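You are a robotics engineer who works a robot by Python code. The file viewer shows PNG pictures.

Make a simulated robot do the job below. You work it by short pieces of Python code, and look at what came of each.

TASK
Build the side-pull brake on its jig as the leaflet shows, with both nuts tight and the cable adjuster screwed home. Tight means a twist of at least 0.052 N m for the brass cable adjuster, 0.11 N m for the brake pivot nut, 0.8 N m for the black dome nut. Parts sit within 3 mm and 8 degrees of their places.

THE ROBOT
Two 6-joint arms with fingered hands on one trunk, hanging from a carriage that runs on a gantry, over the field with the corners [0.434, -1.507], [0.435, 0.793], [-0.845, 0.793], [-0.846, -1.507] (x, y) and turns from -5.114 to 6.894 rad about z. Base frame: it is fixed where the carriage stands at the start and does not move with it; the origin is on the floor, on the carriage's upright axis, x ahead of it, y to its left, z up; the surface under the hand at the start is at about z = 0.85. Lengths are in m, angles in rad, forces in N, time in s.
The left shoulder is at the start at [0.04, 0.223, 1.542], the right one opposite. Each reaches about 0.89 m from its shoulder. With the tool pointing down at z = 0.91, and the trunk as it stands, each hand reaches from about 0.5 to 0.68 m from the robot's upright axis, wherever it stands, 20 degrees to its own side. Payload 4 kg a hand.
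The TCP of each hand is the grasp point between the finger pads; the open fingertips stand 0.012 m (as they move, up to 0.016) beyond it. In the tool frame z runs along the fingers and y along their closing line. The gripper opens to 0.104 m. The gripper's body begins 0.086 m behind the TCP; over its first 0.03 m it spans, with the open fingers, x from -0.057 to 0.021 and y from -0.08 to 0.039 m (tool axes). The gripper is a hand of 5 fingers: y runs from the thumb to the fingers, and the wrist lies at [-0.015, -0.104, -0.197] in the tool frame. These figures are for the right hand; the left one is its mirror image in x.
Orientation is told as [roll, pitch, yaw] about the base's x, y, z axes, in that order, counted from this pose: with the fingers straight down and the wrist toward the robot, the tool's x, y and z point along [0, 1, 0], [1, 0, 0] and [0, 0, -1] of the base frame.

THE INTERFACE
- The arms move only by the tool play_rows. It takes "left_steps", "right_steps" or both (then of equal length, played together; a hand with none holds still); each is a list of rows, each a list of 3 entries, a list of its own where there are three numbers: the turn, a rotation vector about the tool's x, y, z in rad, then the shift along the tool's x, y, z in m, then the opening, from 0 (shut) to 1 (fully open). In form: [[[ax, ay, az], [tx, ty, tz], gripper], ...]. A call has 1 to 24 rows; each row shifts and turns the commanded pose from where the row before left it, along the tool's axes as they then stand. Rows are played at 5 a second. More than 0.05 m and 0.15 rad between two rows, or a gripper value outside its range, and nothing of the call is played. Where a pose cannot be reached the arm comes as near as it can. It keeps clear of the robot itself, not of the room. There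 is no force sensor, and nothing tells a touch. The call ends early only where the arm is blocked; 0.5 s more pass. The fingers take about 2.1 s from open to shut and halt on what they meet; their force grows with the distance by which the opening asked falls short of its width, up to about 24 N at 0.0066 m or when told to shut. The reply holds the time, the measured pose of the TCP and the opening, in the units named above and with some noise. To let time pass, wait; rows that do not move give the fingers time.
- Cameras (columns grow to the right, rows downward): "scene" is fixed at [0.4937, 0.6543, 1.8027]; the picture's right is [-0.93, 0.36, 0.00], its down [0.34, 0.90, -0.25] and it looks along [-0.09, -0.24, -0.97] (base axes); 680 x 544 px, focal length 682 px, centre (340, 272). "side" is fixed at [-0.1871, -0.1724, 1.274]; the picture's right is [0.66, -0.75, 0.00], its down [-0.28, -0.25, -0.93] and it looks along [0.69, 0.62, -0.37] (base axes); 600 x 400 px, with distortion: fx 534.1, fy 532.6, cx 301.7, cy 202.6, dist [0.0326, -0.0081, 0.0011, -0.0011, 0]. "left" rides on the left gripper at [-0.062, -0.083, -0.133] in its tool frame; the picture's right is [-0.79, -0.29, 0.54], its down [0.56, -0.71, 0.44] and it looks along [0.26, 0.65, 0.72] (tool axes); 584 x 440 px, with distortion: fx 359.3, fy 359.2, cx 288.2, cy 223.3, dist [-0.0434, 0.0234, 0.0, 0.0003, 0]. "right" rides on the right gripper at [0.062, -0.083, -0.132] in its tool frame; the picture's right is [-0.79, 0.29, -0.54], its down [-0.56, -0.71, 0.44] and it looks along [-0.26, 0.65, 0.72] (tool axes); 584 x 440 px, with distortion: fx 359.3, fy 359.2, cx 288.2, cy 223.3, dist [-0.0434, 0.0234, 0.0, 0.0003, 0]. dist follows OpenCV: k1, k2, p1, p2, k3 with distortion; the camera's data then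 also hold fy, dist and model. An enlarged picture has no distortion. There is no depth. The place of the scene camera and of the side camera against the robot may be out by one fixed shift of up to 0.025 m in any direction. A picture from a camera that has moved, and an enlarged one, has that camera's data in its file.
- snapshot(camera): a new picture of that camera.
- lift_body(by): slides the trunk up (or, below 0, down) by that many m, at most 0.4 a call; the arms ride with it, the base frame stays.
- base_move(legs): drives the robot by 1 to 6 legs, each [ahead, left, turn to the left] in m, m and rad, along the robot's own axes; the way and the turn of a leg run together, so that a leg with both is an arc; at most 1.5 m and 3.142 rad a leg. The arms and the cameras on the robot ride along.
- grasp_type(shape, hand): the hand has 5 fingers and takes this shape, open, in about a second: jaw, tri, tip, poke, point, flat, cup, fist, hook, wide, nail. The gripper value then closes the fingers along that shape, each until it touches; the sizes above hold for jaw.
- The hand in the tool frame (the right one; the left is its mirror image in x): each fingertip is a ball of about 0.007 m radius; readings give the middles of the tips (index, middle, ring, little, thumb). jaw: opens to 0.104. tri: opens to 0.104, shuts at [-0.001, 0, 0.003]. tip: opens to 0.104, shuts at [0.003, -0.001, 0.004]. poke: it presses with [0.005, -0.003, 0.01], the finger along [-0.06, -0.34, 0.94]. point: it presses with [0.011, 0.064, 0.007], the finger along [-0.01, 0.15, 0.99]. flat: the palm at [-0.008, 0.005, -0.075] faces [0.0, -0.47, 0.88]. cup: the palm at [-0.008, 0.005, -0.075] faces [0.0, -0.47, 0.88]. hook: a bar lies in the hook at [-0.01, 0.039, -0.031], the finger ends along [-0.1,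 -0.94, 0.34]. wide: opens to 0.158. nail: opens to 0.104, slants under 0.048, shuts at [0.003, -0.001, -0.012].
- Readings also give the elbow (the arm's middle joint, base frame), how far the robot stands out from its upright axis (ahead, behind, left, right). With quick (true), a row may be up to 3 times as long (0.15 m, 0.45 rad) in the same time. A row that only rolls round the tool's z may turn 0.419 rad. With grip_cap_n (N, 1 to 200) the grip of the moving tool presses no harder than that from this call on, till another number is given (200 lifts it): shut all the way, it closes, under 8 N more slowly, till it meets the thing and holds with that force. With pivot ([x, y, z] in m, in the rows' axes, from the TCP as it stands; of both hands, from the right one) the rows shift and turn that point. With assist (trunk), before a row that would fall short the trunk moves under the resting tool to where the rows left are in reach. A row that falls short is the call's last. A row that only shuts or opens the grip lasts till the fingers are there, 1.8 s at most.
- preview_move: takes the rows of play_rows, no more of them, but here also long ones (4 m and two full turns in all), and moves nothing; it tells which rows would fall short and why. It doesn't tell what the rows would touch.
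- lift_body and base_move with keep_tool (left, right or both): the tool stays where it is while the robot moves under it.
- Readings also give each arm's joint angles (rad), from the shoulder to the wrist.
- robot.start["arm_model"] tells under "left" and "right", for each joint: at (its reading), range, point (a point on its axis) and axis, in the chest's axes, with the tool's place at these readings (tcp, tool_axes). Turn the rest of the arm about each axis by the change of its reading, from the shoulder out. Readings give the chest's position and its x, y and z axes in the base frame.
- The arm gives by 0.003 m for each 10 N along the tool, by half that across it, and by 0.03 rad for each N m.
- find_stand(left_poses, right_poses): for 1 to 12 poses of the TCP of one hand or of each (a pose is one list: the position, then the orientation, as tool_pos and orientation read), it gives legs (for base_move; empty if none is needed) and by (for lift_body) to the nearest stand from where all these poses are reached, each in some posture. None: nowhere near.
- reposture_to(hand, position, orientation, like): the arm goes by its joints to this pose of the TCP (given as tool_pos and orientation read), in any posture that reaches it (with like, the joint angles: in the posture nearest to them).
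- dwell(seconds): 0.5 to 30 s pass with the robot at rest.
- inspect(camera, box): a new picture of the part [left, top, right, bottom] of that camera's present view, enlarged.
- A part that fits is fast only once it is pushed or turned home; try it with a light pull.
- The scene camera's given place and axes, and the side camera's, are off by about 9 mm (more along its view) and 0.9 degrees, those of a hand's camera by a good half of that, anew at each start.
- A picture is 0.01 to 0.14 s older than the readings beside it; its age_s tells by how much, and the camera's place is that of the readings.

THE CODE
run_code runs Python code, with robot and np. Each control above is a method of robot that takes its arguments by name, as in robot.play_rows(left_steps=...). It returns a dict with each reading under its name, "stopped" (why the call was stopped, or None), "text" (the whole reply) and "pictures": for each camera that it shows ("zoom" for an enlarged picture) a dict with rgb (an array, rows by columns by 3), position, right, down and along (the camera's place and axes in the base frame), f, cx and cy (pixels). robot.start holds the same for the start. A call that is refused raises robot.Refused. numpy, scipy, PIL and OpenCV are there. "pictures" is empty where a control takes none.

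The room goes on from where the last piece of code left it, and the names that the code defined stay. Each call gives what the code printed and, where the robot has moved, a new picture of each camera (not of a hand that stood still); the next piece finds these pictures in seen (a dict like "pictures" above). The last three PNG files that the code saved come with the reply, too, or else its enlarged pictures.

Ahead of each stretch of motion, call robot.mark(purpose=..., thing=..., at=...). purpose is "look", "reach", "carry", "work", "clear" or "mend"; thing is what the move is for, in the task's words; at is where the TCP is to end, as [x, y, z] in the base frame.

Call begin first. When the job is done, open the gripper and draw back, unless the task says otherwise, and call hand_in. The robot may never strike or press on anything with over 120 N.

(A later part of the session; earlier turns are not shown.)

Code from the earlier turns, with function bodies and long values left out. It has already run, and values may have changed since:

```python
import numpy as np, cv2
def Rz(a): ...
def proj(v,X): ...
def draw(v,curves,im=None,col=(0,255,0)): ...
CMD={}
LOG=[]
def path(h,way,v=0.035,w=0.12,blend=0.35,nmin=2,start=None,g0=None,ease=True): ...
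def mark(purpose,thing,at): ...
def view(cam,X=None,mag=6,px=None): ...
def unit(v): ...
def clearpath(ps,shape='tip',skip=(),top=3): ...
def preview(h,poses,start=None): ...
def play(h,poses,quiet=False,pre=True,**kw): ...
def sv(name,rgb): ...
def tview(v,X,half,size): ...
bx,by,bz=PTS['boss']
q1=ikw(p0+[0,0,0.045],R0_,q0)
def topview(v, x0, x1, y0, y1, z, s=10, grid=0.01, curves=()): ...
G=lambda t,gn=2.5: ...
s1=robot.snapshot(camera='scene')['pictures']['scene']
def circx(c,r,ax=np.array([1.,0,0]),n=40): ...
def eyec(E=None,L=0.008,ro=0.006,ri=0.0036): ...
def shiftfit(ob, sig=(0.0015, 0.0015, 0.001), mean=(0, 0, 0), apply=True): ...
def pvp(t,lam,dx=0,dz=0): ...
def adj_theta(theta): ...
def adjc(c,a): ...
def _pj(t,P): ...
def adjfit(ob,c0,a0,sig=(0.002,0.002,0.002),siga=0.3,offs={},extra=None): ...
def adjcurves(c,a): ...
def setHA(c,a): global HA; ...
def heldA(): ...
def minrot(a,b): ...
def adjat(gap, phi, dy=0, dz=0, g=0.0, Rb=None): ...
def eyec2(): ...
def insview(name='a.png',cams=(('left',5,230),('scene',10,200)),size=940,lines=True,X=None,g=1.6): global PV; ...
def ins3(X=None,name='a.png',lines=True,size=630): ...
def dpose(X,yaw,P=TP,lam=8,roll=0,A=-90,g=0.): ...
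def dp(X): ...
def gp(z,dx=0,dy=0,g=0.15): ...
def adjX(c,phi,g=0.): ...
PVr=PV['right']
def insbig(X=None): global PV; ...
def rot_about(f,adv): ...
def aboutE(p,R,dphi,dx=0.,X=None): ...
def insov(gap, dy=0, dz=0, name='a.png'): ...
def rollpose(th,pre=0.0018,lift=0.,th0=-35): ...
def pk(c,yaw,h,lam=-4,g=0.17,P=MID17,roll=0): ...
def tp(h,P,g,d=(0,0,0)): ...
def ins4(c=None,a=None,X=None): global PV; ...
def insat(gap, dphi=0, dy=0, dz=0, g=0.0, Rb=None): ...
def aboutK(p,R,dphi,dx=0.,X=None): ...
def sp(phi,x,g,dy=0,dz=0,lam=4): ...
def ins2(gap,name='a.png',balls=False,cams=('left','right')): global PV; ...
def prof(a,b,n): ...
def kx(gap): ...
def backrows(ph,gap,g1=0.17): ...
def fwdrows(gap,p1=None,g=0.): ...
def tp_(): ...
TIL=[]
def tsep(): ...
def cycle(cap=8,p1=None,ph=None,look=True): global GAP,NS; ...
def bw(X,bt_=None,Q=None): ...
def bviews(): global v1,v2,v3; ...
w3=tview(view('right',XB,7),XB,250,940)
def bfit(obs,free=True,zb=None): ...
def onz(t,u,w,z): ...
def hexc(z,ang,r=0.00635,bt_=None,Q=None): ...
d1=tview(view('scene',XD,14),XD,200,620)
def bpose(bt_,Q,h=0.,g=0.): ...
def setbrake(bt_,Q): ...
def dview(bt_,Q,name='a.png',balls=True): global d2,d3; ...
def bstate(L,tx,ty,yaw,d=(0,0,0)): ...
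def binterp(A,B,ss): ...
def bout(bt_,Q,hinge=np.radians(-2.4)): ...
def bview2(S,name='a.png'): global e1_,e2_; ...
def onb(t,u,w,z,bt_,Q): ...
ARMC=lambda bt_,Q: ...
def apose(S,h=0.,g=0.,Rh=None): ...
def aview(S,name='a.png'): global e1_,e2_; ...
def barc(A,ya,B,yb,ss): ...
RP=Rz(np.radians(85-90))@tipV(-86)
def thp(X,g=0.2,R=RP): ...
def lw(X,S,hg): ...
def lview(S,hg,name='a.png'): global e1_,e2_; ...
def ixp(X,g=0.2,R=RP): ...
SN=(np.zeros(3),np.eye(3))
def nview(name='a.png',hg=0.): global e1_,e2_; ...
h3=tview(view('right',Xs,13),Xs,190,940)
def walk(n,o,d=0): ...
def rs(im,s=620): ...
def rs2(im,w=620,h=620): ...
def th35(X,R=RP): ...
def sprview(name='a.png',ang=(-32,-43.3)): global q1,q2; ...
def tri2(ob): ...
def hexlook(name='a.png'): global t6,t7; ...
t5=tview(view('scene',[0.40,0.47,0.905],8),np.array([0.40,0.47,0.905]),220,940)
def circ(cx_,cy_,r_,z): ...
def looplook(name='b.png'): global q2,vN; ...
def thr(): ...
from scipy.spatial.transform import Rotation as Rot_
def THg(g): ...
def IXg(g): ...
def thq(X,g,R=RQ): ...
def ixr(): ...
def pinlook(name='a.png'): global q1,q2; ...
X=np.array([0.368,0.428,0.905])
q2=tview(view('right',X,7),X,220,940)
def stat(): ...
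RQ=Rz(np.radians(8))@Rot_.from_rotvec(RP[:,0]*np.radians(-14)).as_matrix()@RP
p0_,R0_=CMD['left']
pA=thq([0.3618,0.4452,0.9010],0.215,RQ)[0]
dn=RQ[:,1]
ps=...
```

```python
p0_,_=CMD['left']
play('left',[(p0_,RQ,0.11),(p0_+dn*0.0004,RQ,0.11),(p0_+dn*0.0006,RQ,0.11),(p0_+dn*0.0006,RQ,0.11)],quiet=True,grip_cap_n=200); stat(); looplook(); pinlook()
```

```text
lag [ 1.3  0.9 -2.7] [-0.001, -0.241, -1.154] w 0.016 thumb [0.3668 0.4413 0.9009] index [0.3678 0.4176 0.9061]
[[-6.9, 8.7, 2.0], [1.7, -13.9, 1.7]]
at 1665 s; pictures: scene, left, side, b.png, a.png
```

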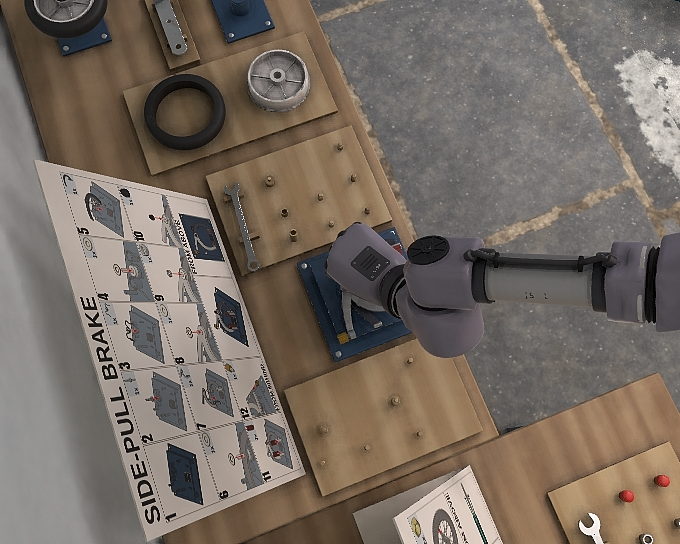

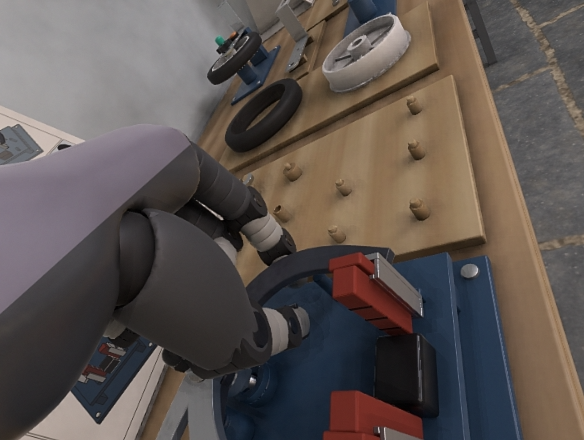

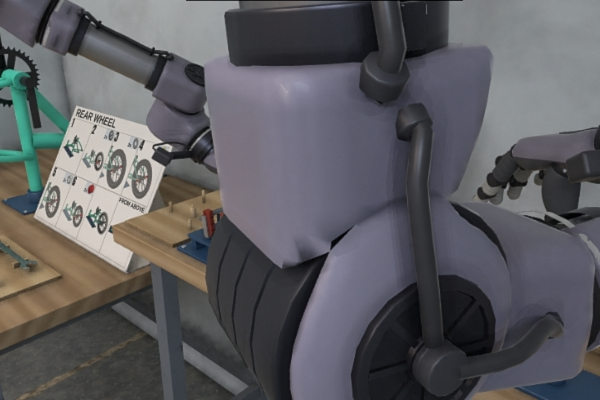

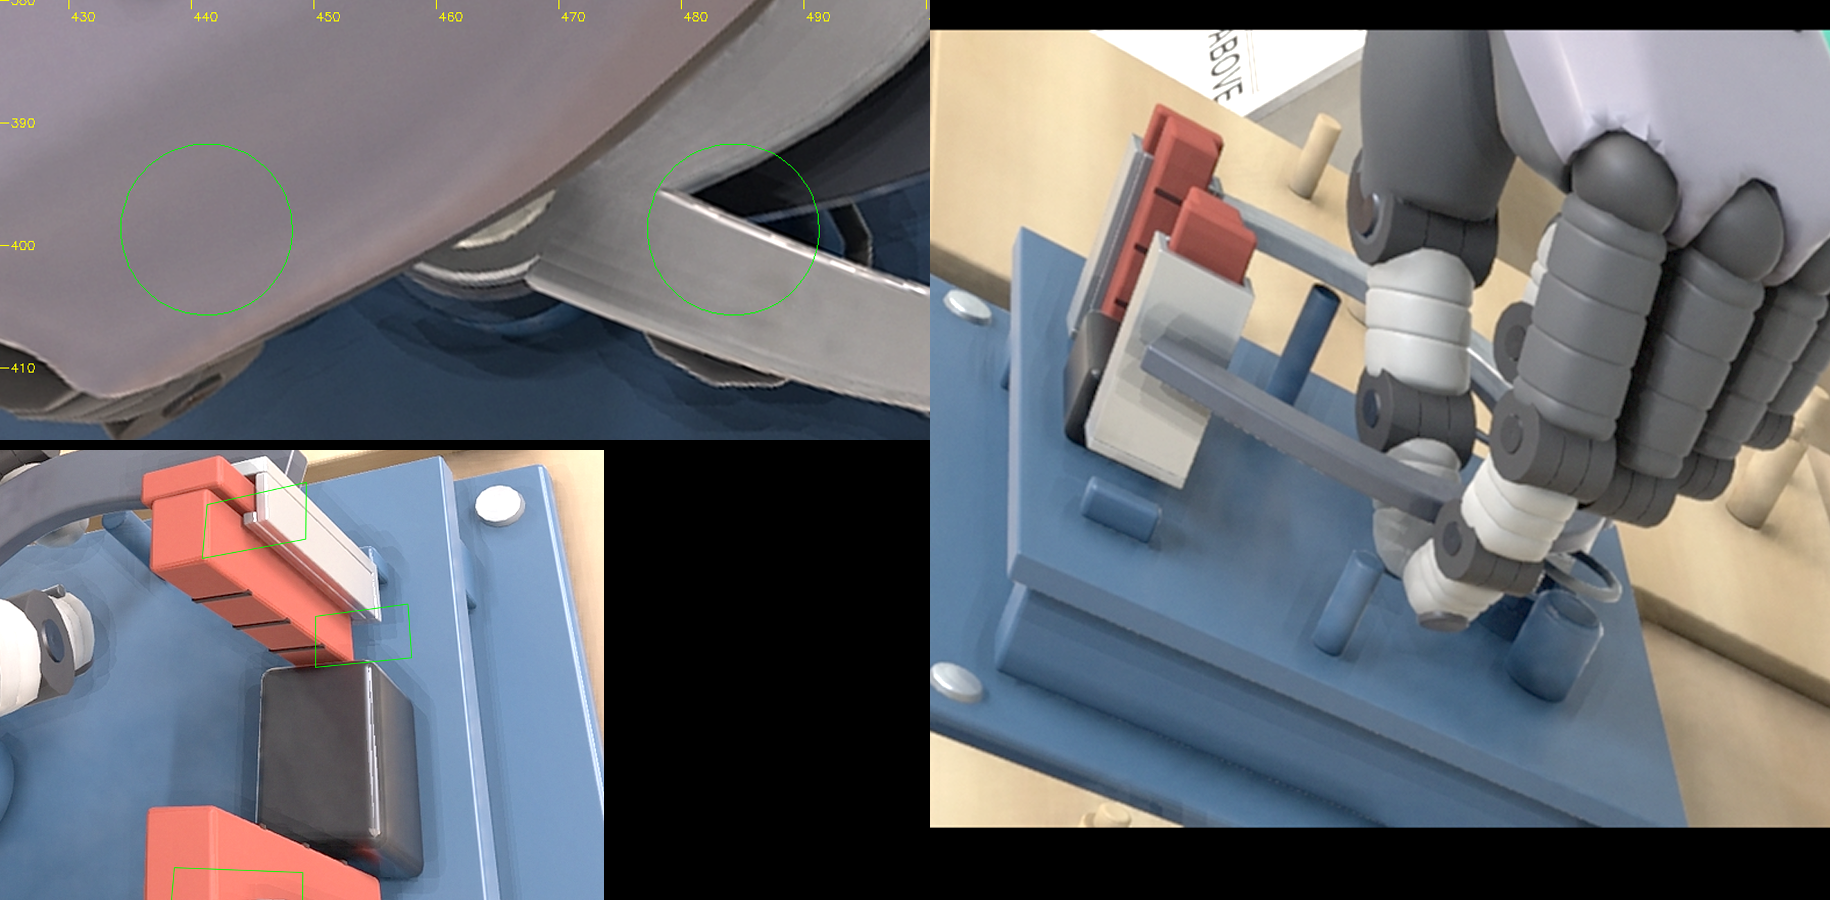

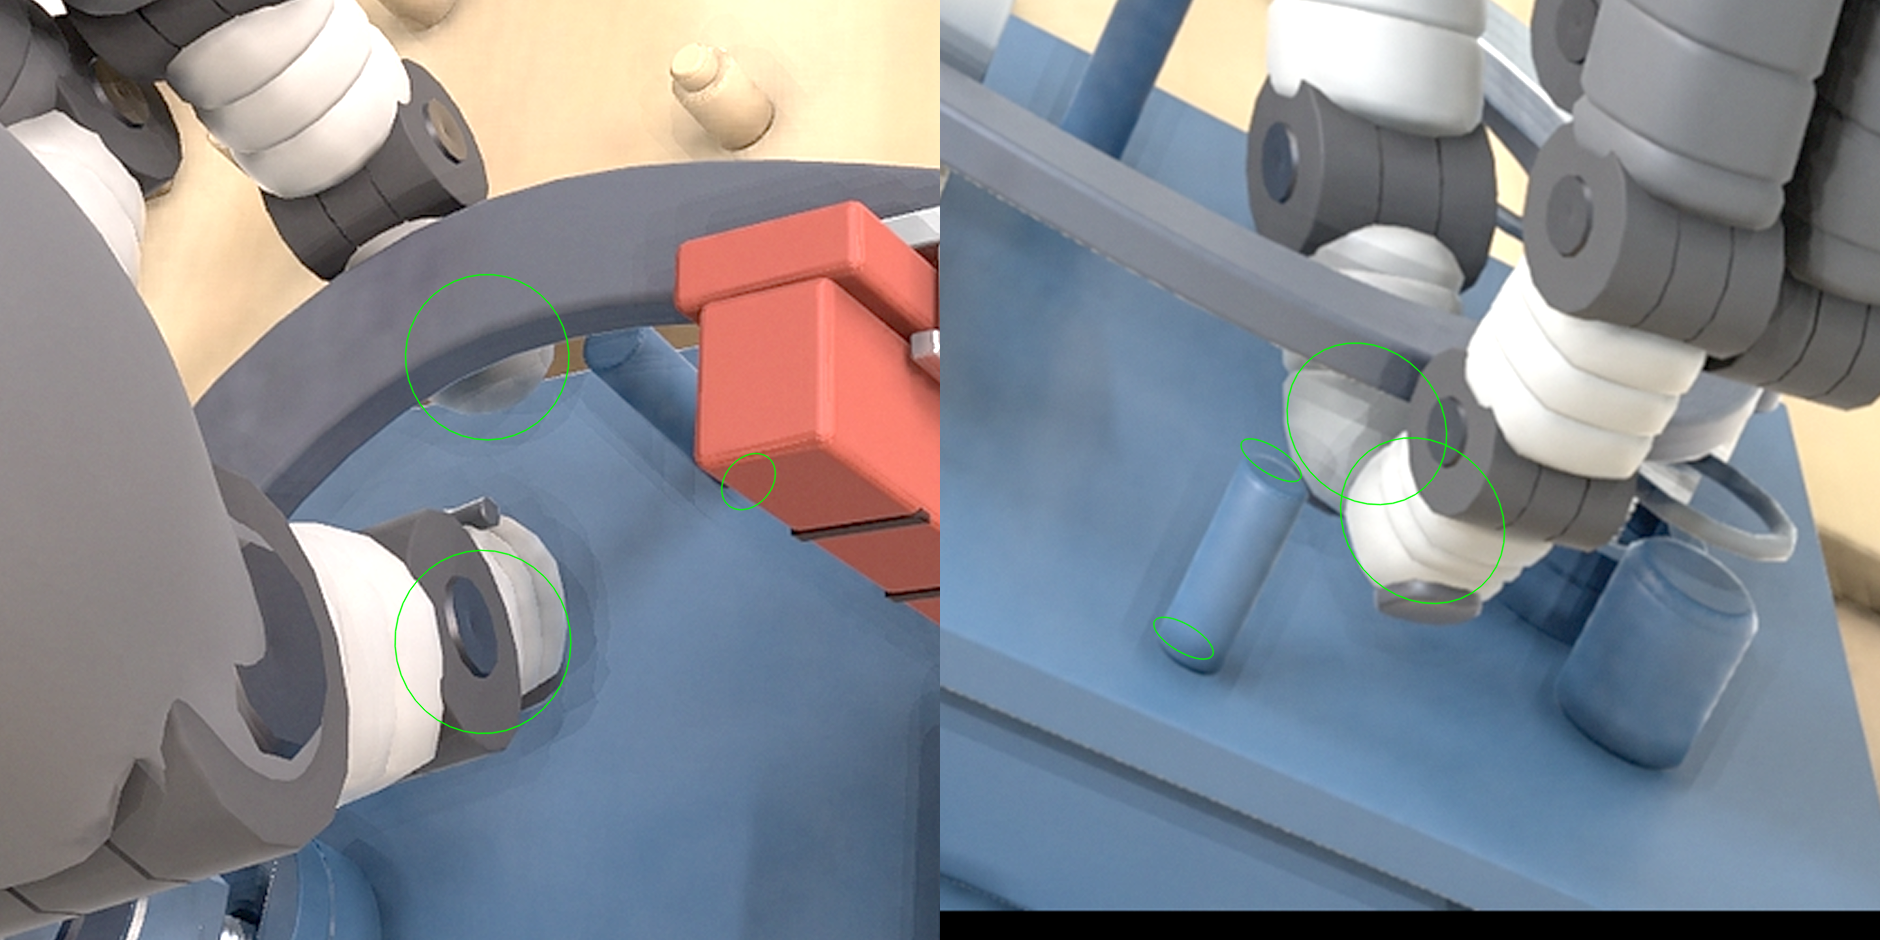

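```python
p0_,_=CMD['left']
mark('mend','brake (let it down again)',p0_)
play('left',[(p0_,RQ,g_) for g_ in (0.145,0.145,0.18,0.18,0.215,0.215,0.25,0.25)]+[(p0_+[0,0.0005,0],RQ,0.31)],quiet=True); stat(); looplook(); pinlook()
```

```text
lag [1.  0.3 0.2] [-0.003, -0.243, -1.154] w 0.0314 thumb [0.3611 0.4491 0.9003] index [0.3732 0.4047 0.91  ]
[[-6.9, 22.6, 4.4], [0.0, -23.9, 2.8]]
at 1667 s; pictures: scene, left, side, b.png, a.png
```

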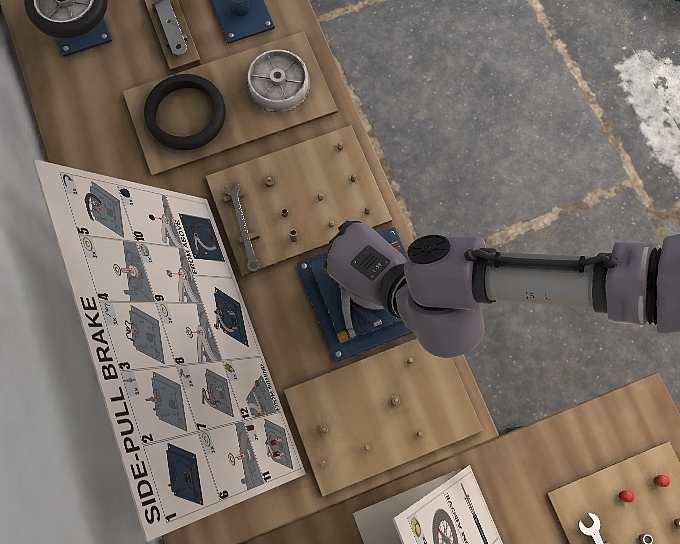

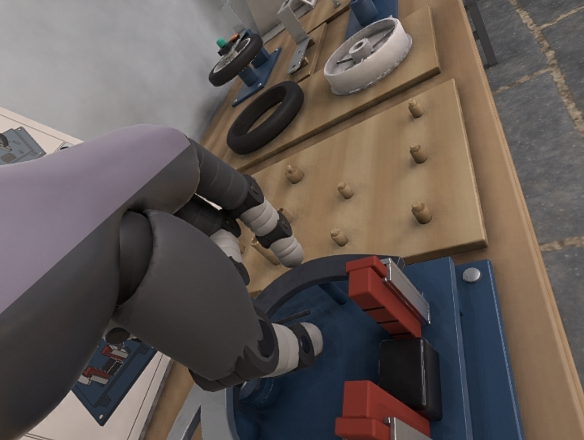

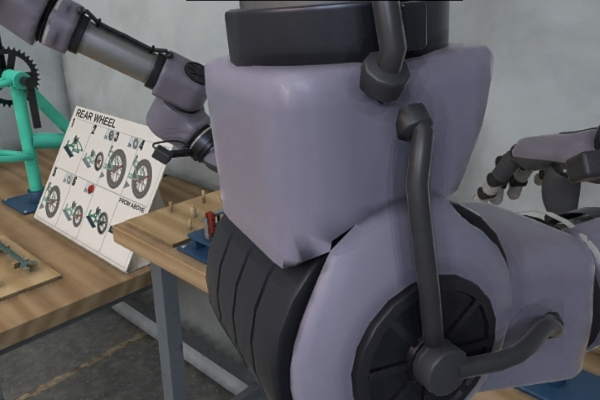

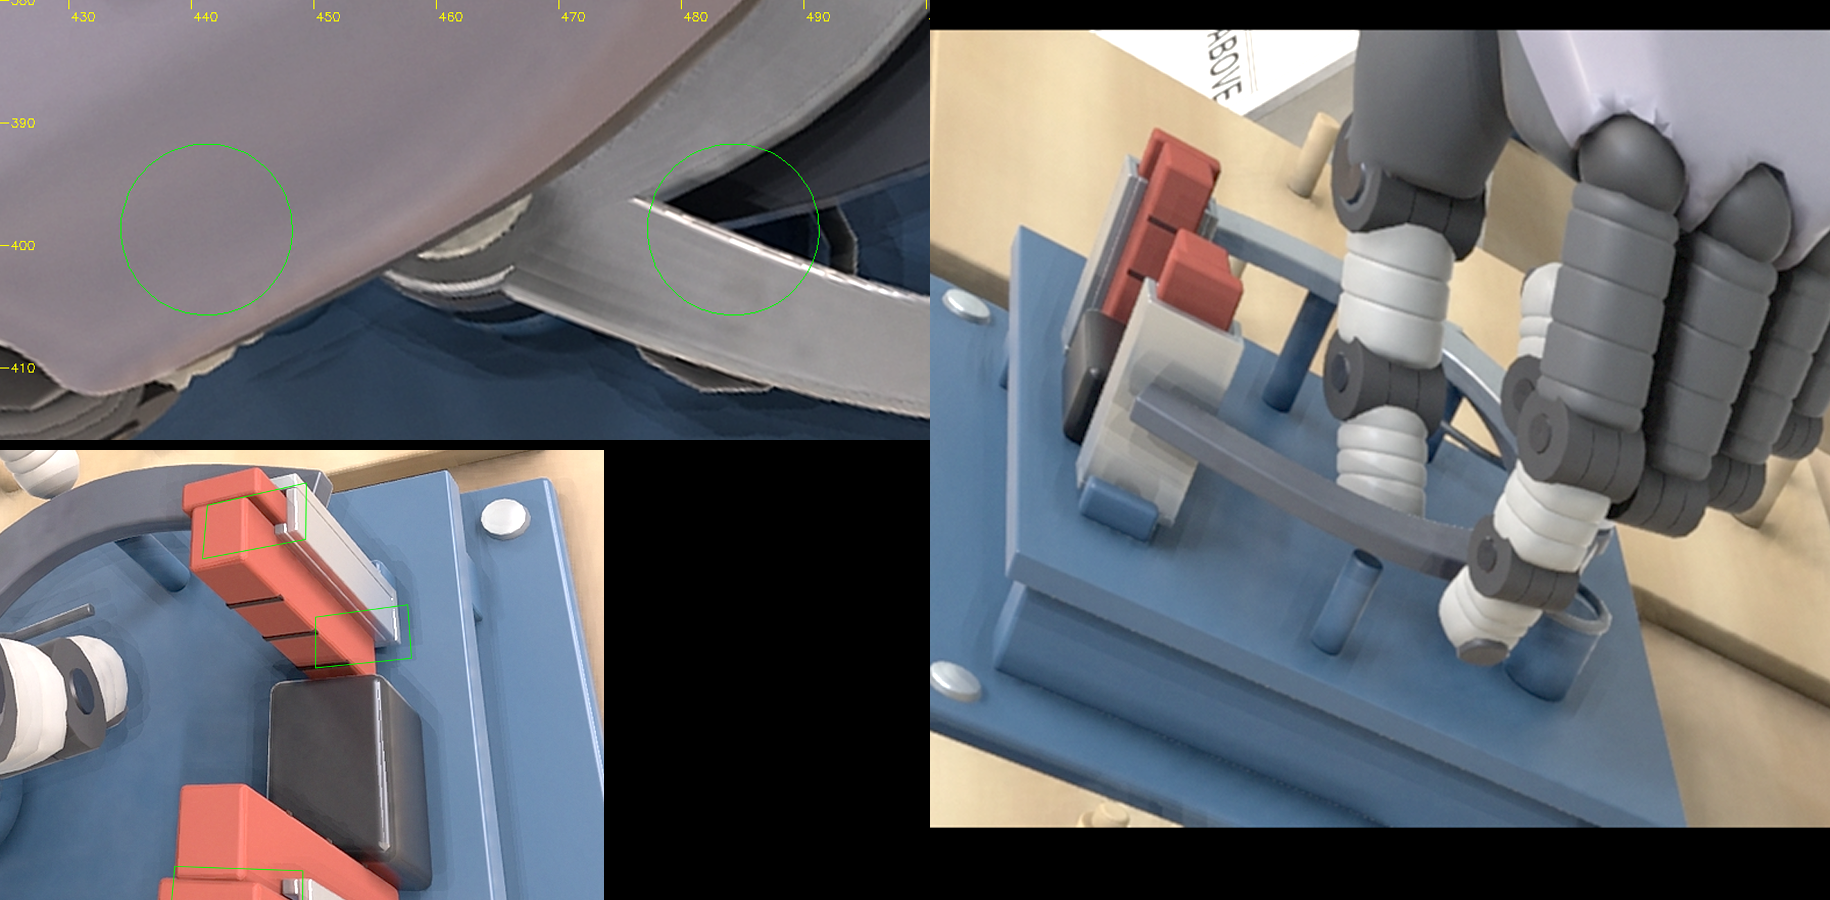

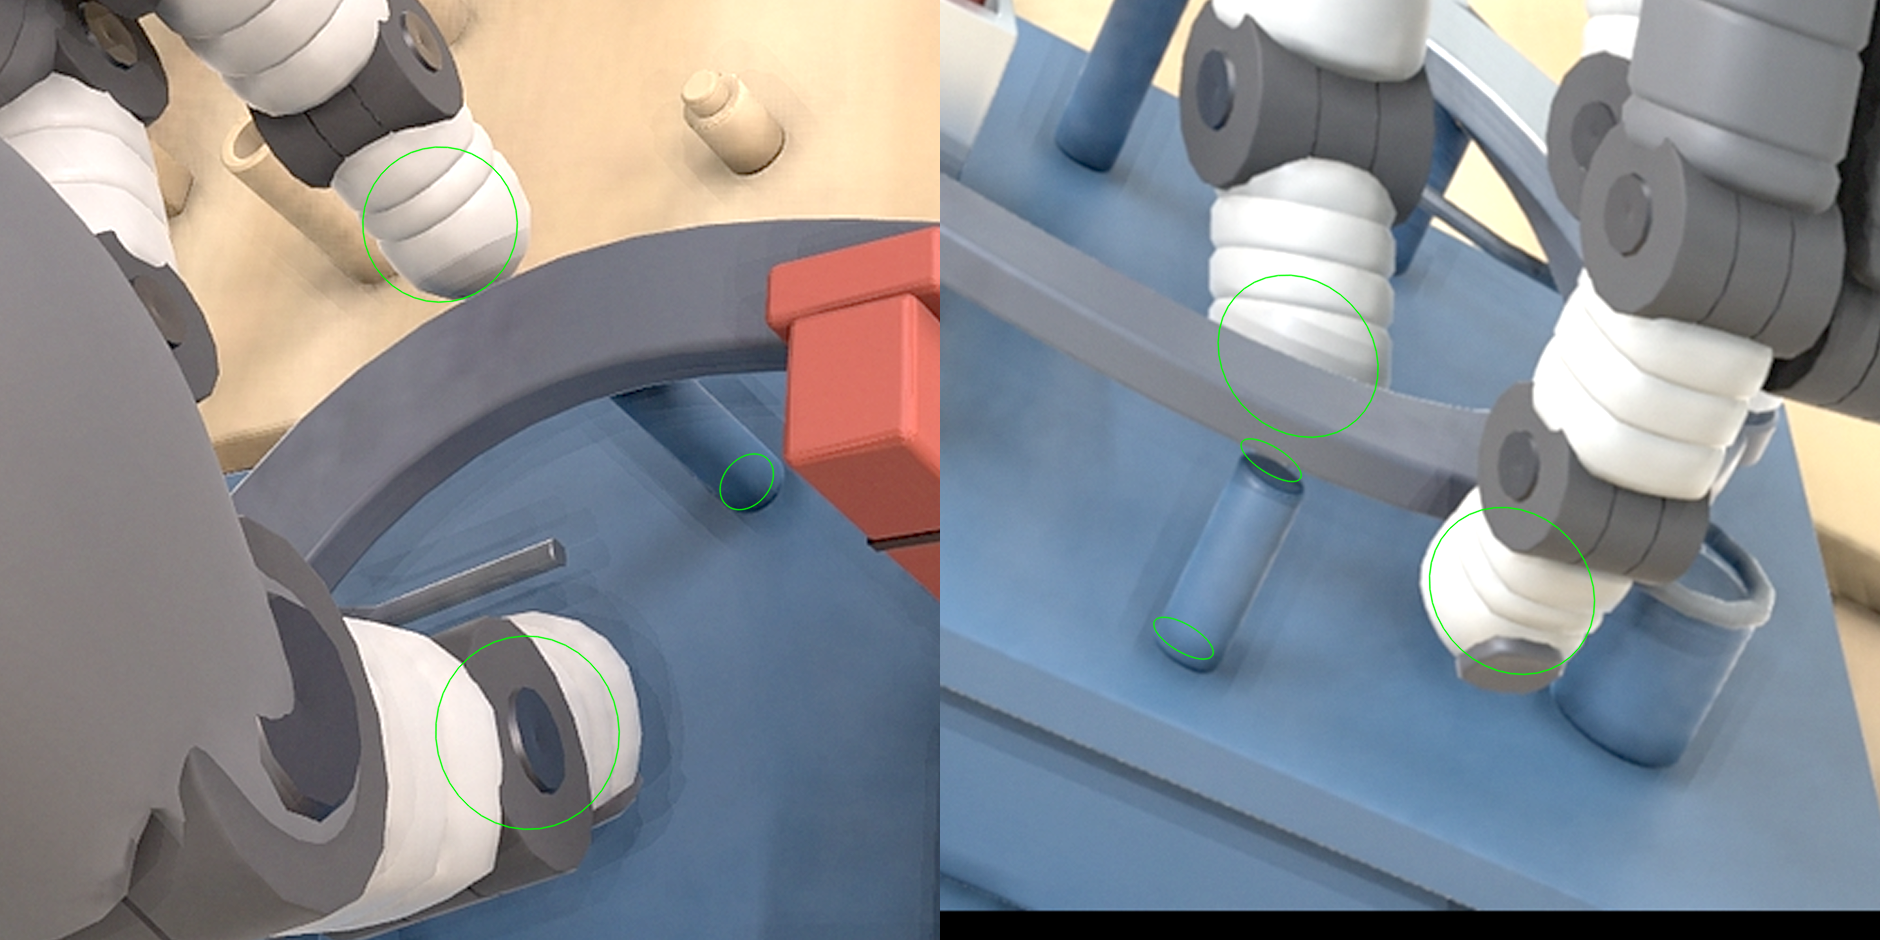

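```python
def cl(t): return {k:x for k,x in t.items() if not isinstance(k,tuple)}
Xn=np.array([bx,by,0.926])
ims=[]
for t,X_ in ((PVr,Xn),(h3,Xn+[0,0.002,0.003]),(w3,Xn+[0.003,0.004,0.007])):
    vv=cl(t); u,w=proj(vv,X_); s=np.linalg.norm(np.array(proj(vv,X_+np.array(vv['right'])*0.001))-[u,w])
    ims.append(draw(G(tview(vv,X_,s*13,620),2.0),[]))
ims2=[]
for t,c_ in ((d1,(0.397,0.4585)),(t5,(0.392,0.456)),(s1,(0.393,0.457))):
    v=cl(t); v['cam']='scene'
    im=topview(v,c_[0]-0.014,c_[0]+0.014,c_[1]-0.014,c_[1]+0.014,0.903,22); ims2.append(rs2(im))
sv('a.png',np.vstack([np.hstack(ims),np.hstack(ims2)]))
sv('b.png',np.hstack([rs2(x_,470,940) for x_ in TIL[-4:]]))
```

```text
at 1667 s; pictures: a.png, b.png
```

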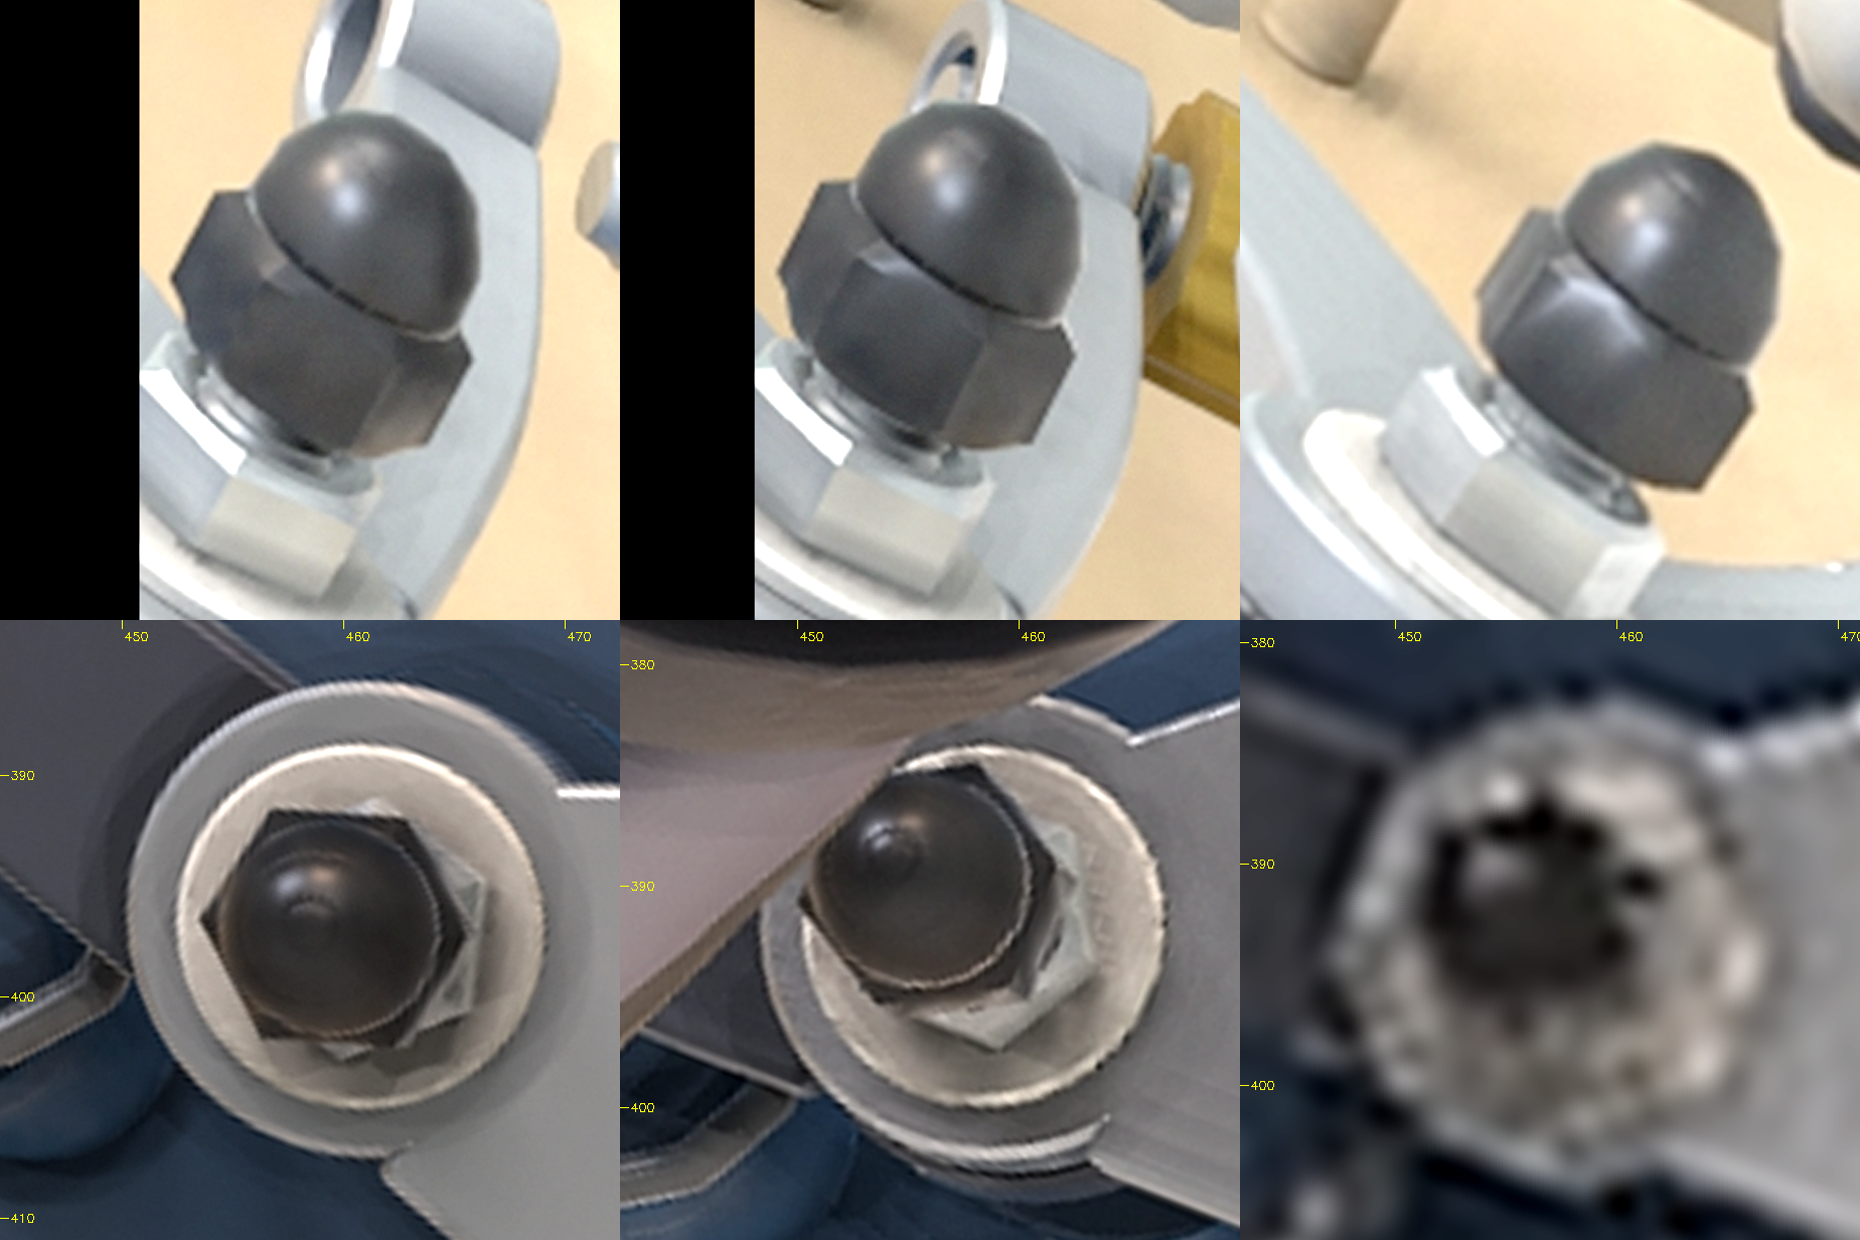

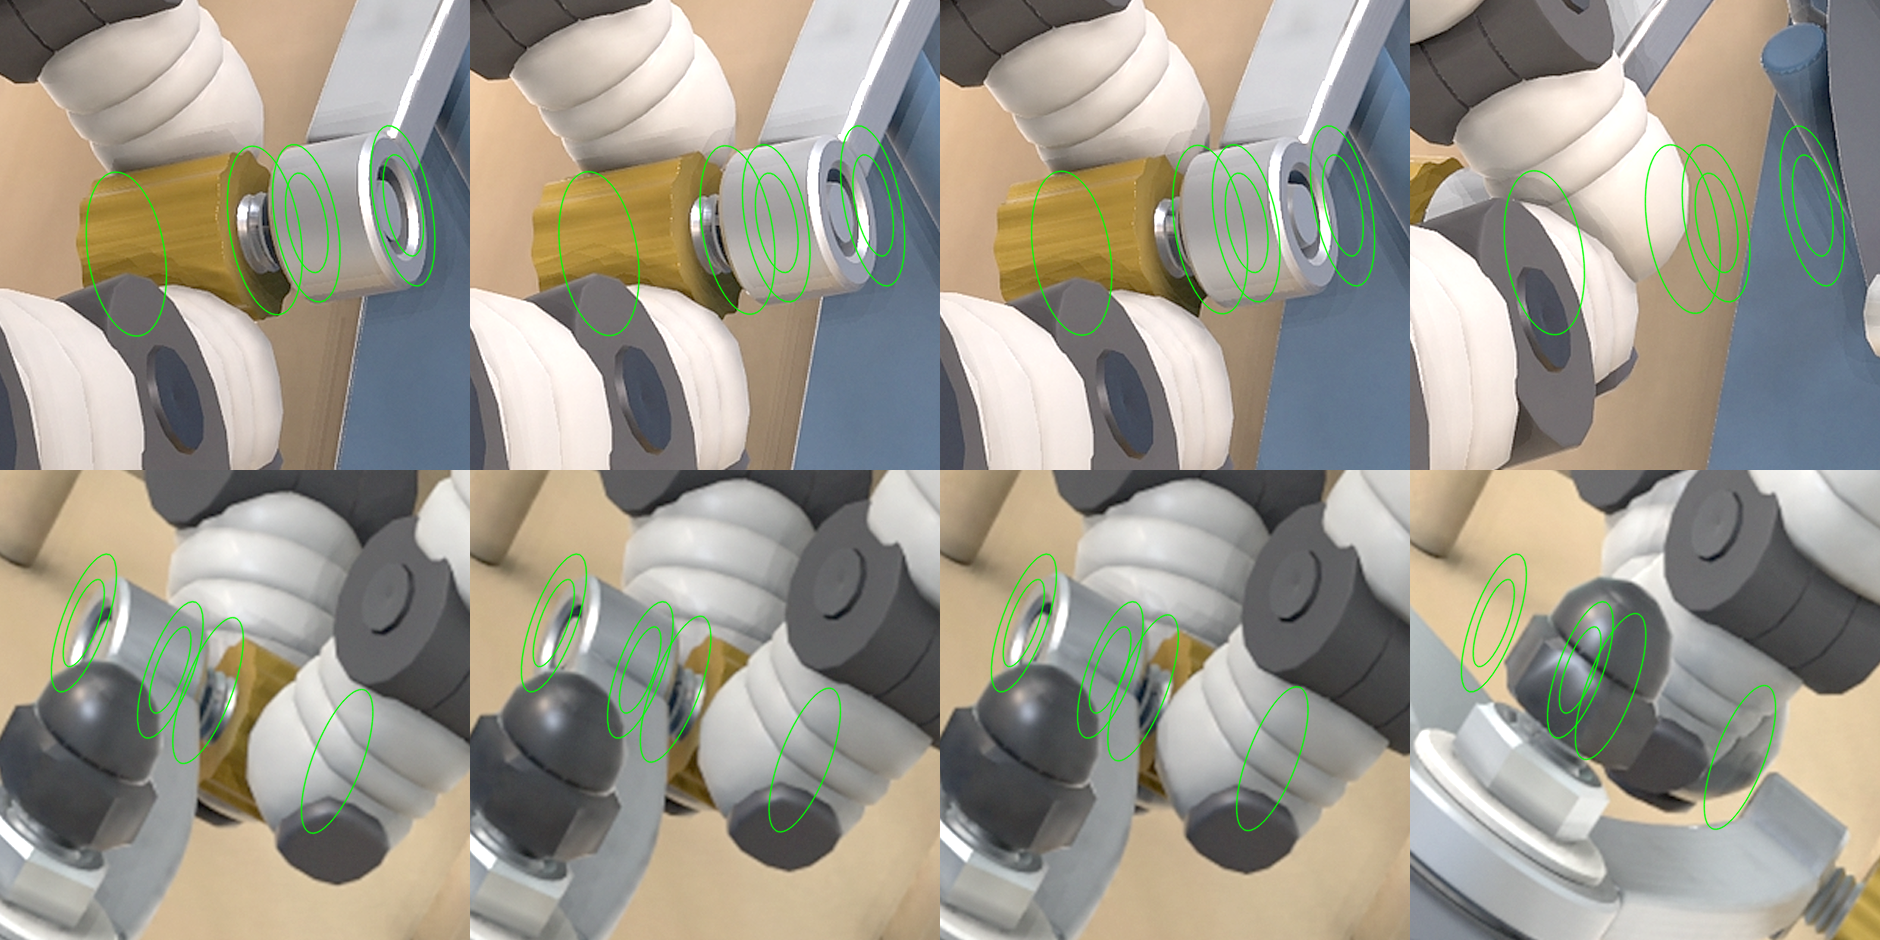

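```python
X=np.array([0.368,0.428,0.905]); q1=tview(view('left',X,2.6),X,210,940); q2=tview(view('right',X,7),X,220,940)
for z in (0.912,0.914):
    Lp=np.array([onz(q1,u-3,w-1,z)[:2] for u,w in ((300,425),(350,378),(400,338),(500,278))])
    Rp=np.array([onz(q2,u-940-2,w-14,z-0.005)[:2] for u,w in ((1250,443),(1350,482),(1450,513))])
    print(z,Lp.round(4).tolist(),Rp.round(4).tolist())
for z in (0.902,0.9035,0.905):
    e_=np.array(onz(q1,556-3,553-1,z))[:2]; d_=e_-[bx,by+0.0015]; print(z,e_.round(4),np.round(onz(q1,400-3,608-1,z),4),'r',round(np.linalg.norm(d_)*1e3,1),'ang',round(np.degrees(np.arctan2(d_[1],-d_[0])),1))
def pinchpose(Tb,Ib):
    # hand pose that puts the thumb ball at Tb and the index ball at Ib, fingers as upright as can be
    d=np.linalg.norm(Ib-Tb); gs=np.linspace(0.1,0.35,251); g=gs[np.argmin([abs(np.linalg.norm(IXg(x)-THg(x))-d) for x in gs])]
    a=unit(IXg(g)-THg(g)); zt=unit(np.array([0,0,1.])-a*a[2]); A_=np.c_[a,zt,np.cross(a,zt)]
    b=unit(Ib-Tb); zw=unit(np.array([0,0,-1.])+b*b[2]); R=np.c_[b,zw,np.cross(b,zw)]@A_.T
    return Tb-R@THg(g),R,g
pp=pinchpose(np.array([0.3605,0.4440,0.9012]),np.array([0.3765,0.4145,0.9148])); print(pp[0].round(4),pp[2]); print(pp[1].round(3))
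setbrake(SN[0]+np.array([0,0.001,0.0035]),SN[1])
ps=path('left',[(pp[0],pp[1],0.31)],v=0.004,w=0.08,g0=0.31); print(len(ps),clearpath(ps,'tip',top=6)); print(clearpath([pp],'tip',top=6)); print(preview('left',ps))
```

```text
0.912 [[0.3826, 0.4247], [0.3779, 0.421], [0.373, 0.418], [0.3629, 0.4143]] [[0.3515, 0.4176], [0.3606, 0.419], [0.3702, 0.4219]]
0.914 [[0.3803, 0.4263], [0.3757, 0.4226], [0.371, 0.4197], [0.3611, 0.4161]] [[0.3504, 0.4136], [0.3595, 0.4149], [0.3689, 0.4178]]
0.902 [0.3601 0.4351] [0.3758 0.4379] r 45.0 ang -39.7
0.9035 [0.3589 0.4361] [0.3743 0.4388] r 45.4 ang -37.8
0.905 [0.3576 0.437 ] [0.3729 0.4397] r 45.9 ang -35.9
[0.3706 0.4325 0.9109] 0.20199999999999999
[[ 0.769  0.609  0.192]
 [ 0.633 -0.688 -0.355]
 [-0.084  0.395 -0.915]]
7 [(3.6, 'thumb', 'padB', 6), (6.1, 'index', 'dk3', 0), (6.1, 'index', 'dk4', 0), (6.1, 'thumb', 'deck', 5), (7.5, 'index', 'dk2', 6), (8.4, 'thumb', 'hL', 6)]
[(1.3, 'index', 'dk3', 0), (2.4, 'index', 'dk2', 0), (3.0, 'index', 'dk4', 0), (5.9, 'thumb', 'padB', 0), (7.6, 'thumb', 'dk3', 0), (7.9, 'thumb', 'dk2', 0)]
[]
at 1667 s; pictures: scene, side, 4797_zoom.png, 4798_zoom.png
```

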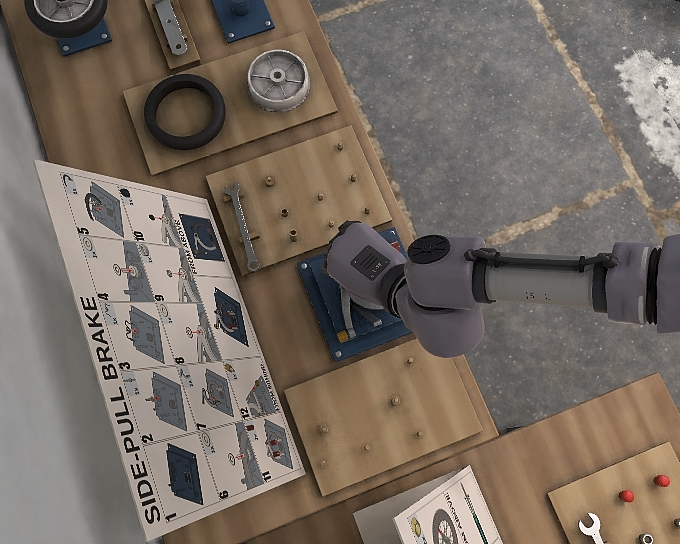

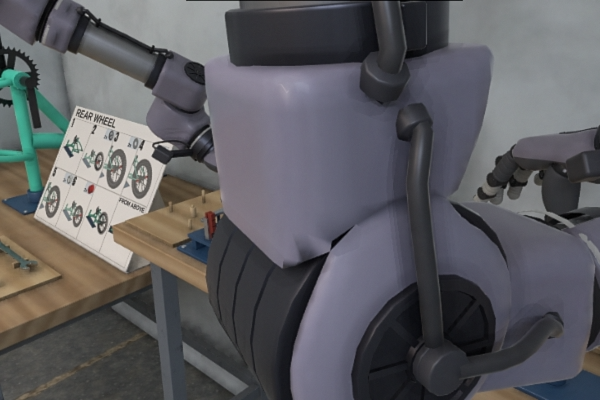

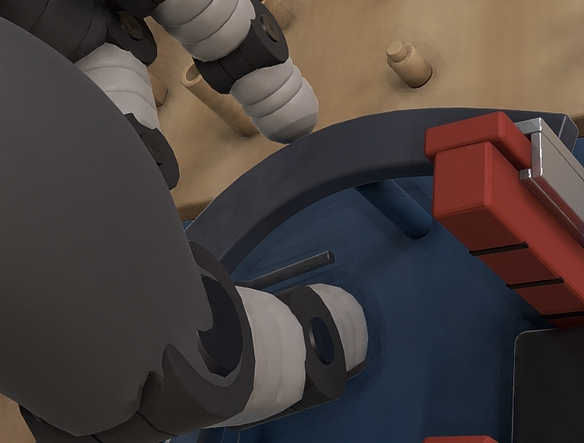

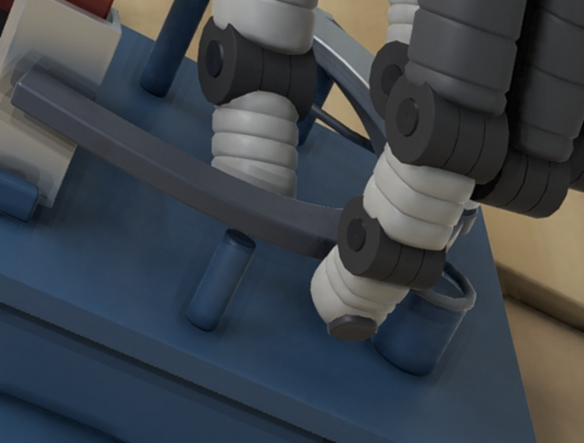

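```python
pp=pinchpose(np.array([0.3597,0.4441,0.9013])-[0.0006,0,0],np.array([0.3776,0.4152,0.9150])-[0.0006,0,0]); RQ=pp[1]; pA=pp[0]; dn=RQ[:,1]; print(pp[2])
ps=path('left',[(pA,RQ,0.28)],v=0.004,w=0.07,g0=0.31); print(len(ps),clearpath(ps,'tip',top=4))
mark('mend','spring (pinch its leg against the dark arm)',pA)
play('left',ps,quiet=True); stat()
print('want thumb',(pA+RQ@THg(0.28)).round(4),'index',(pA+RQ@IXg(0.28)).round(4))
pinlook()
```

```text
0.206
8 [(2.1, 'thumb', 'padB', 7), (4.9, 'index', 'dk3', 7), (5.4, 'index', 'dk2', 7), (5.8, 'index', 'dk4', 2)]
lag [ 1.   0.2 -0.4] [-0.089, -0.403, -0.79] w 0.0305 thumb [0.3566 0.446  0.8991] index [0.3804 0.4136 0.916 ]
[[-6.8, 21.0, 3.7], [-1.0, -22.2, 3.1]]
want thumb [0.3564 0.4469 0.8996] index [0.3789 0.4128 0.9164]
at 1669 s; pictures: scene, left, side, a.png
```

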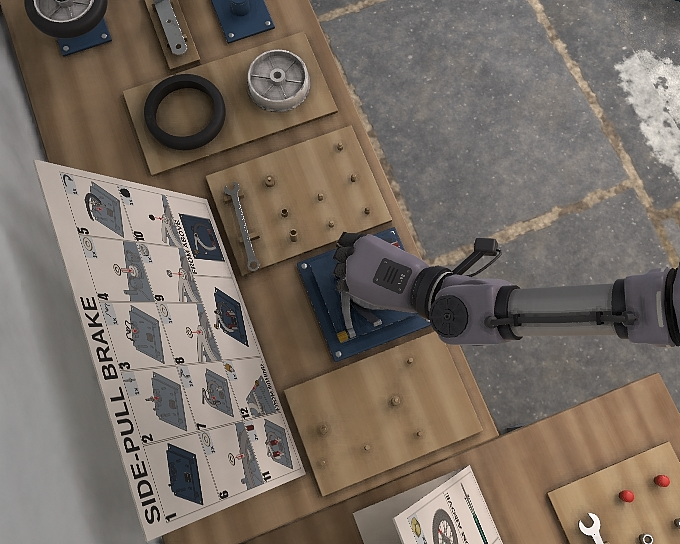

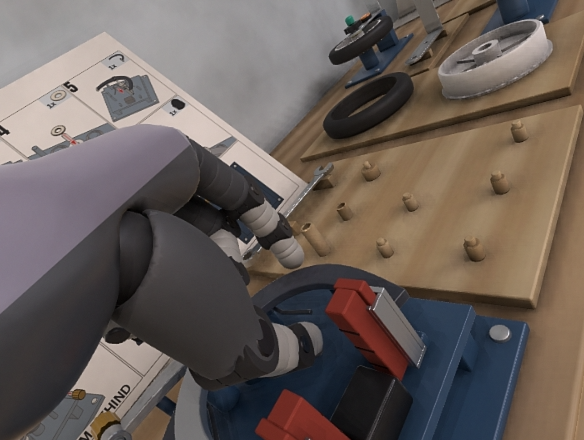

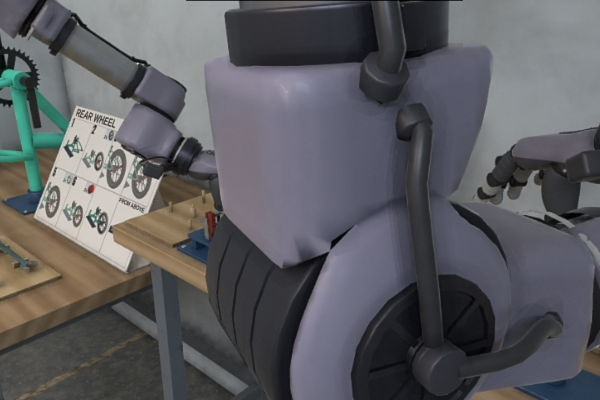

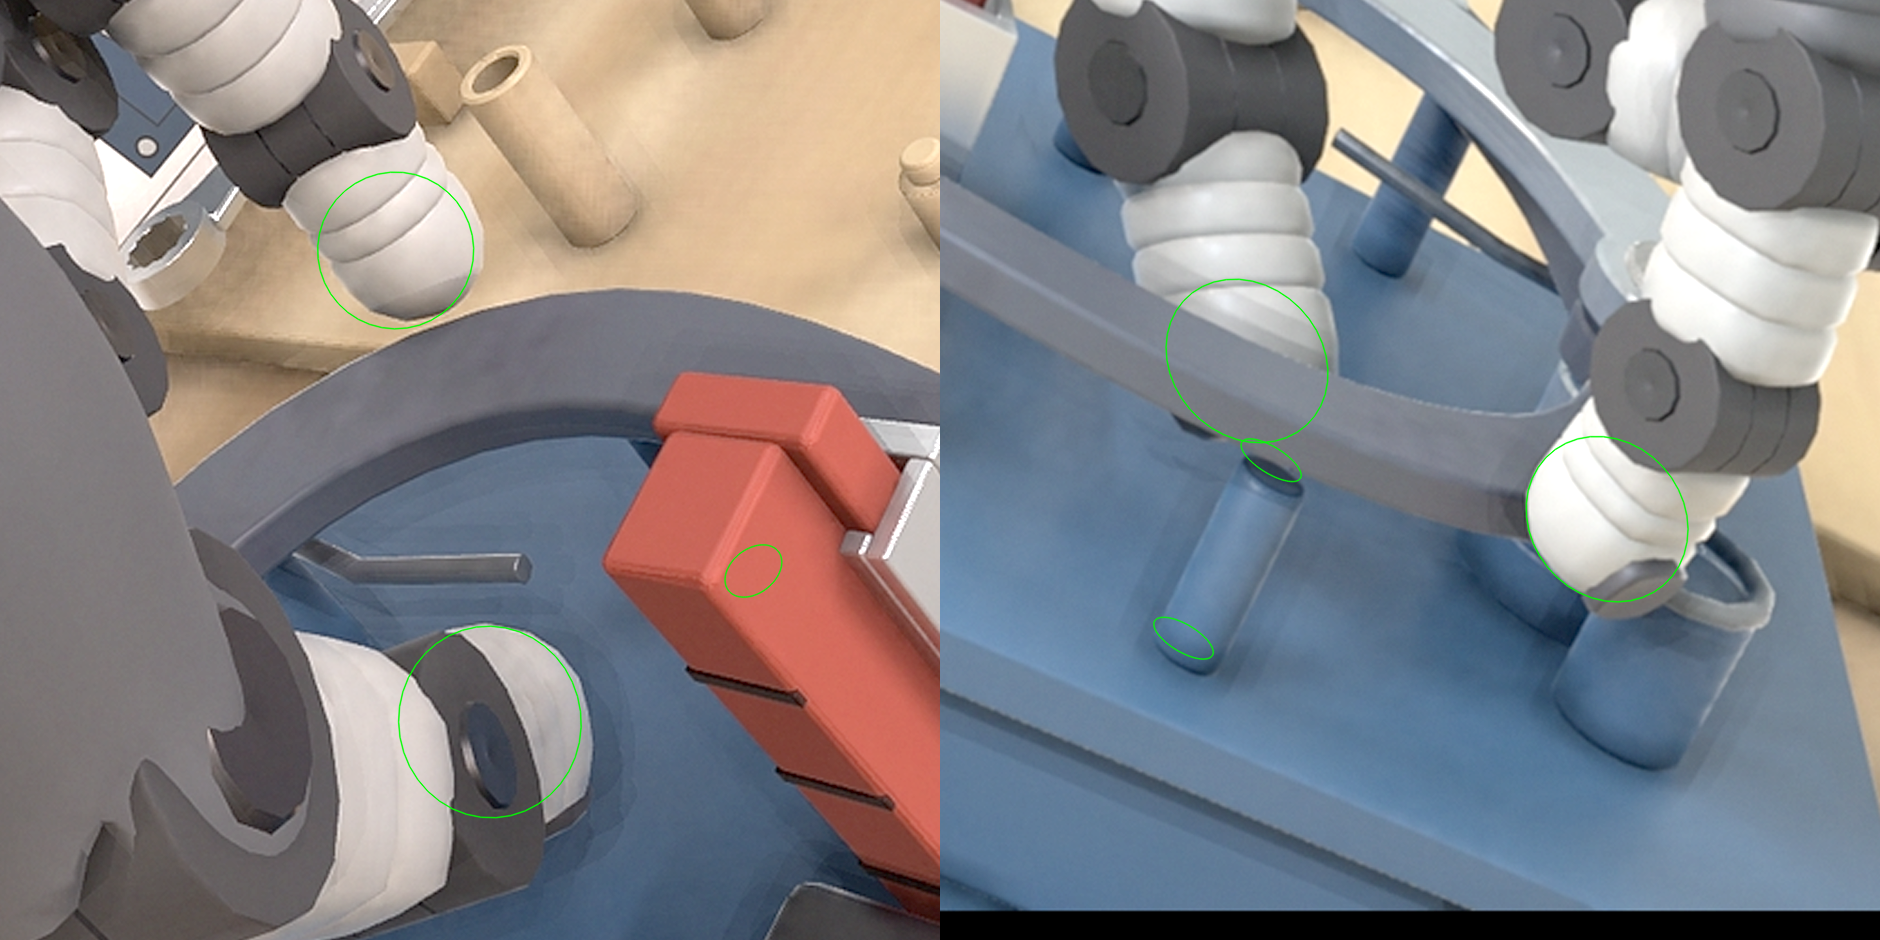

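```python
pB=pA+[0.0003,0.0002,0.0005]
ps=[(pB,RQ,0.24),(pB+dn*0.0001,RQ,0.20),(pB+dn*0.0004,RQ,0.165),(pB+dn*0.0008,RQ,0.125),(pB+dn*0.0012,RQ,0.125),(pB+dn*0.0014,RQ,0.125)]
mark('mend','spring (squeeze its leg toward the dark arm)',ps[-1][0])
play('left',ps,quiet=True); stat(); pinlook('a.png'); looplook('b.png')
```

```text
lag [-0.1 -2.1  1.6] [-0.092, -0.408, -0.793] w 0.0183 thumb [0.3663 0.439  0.9081] index [0.3741 0.416  0.916 ]
[[-7.6, 12.1, 3.4], [2.9, -11.0, 1.1]]
at 1672 s; pictures: scene, left, side, a.png, b.png
```

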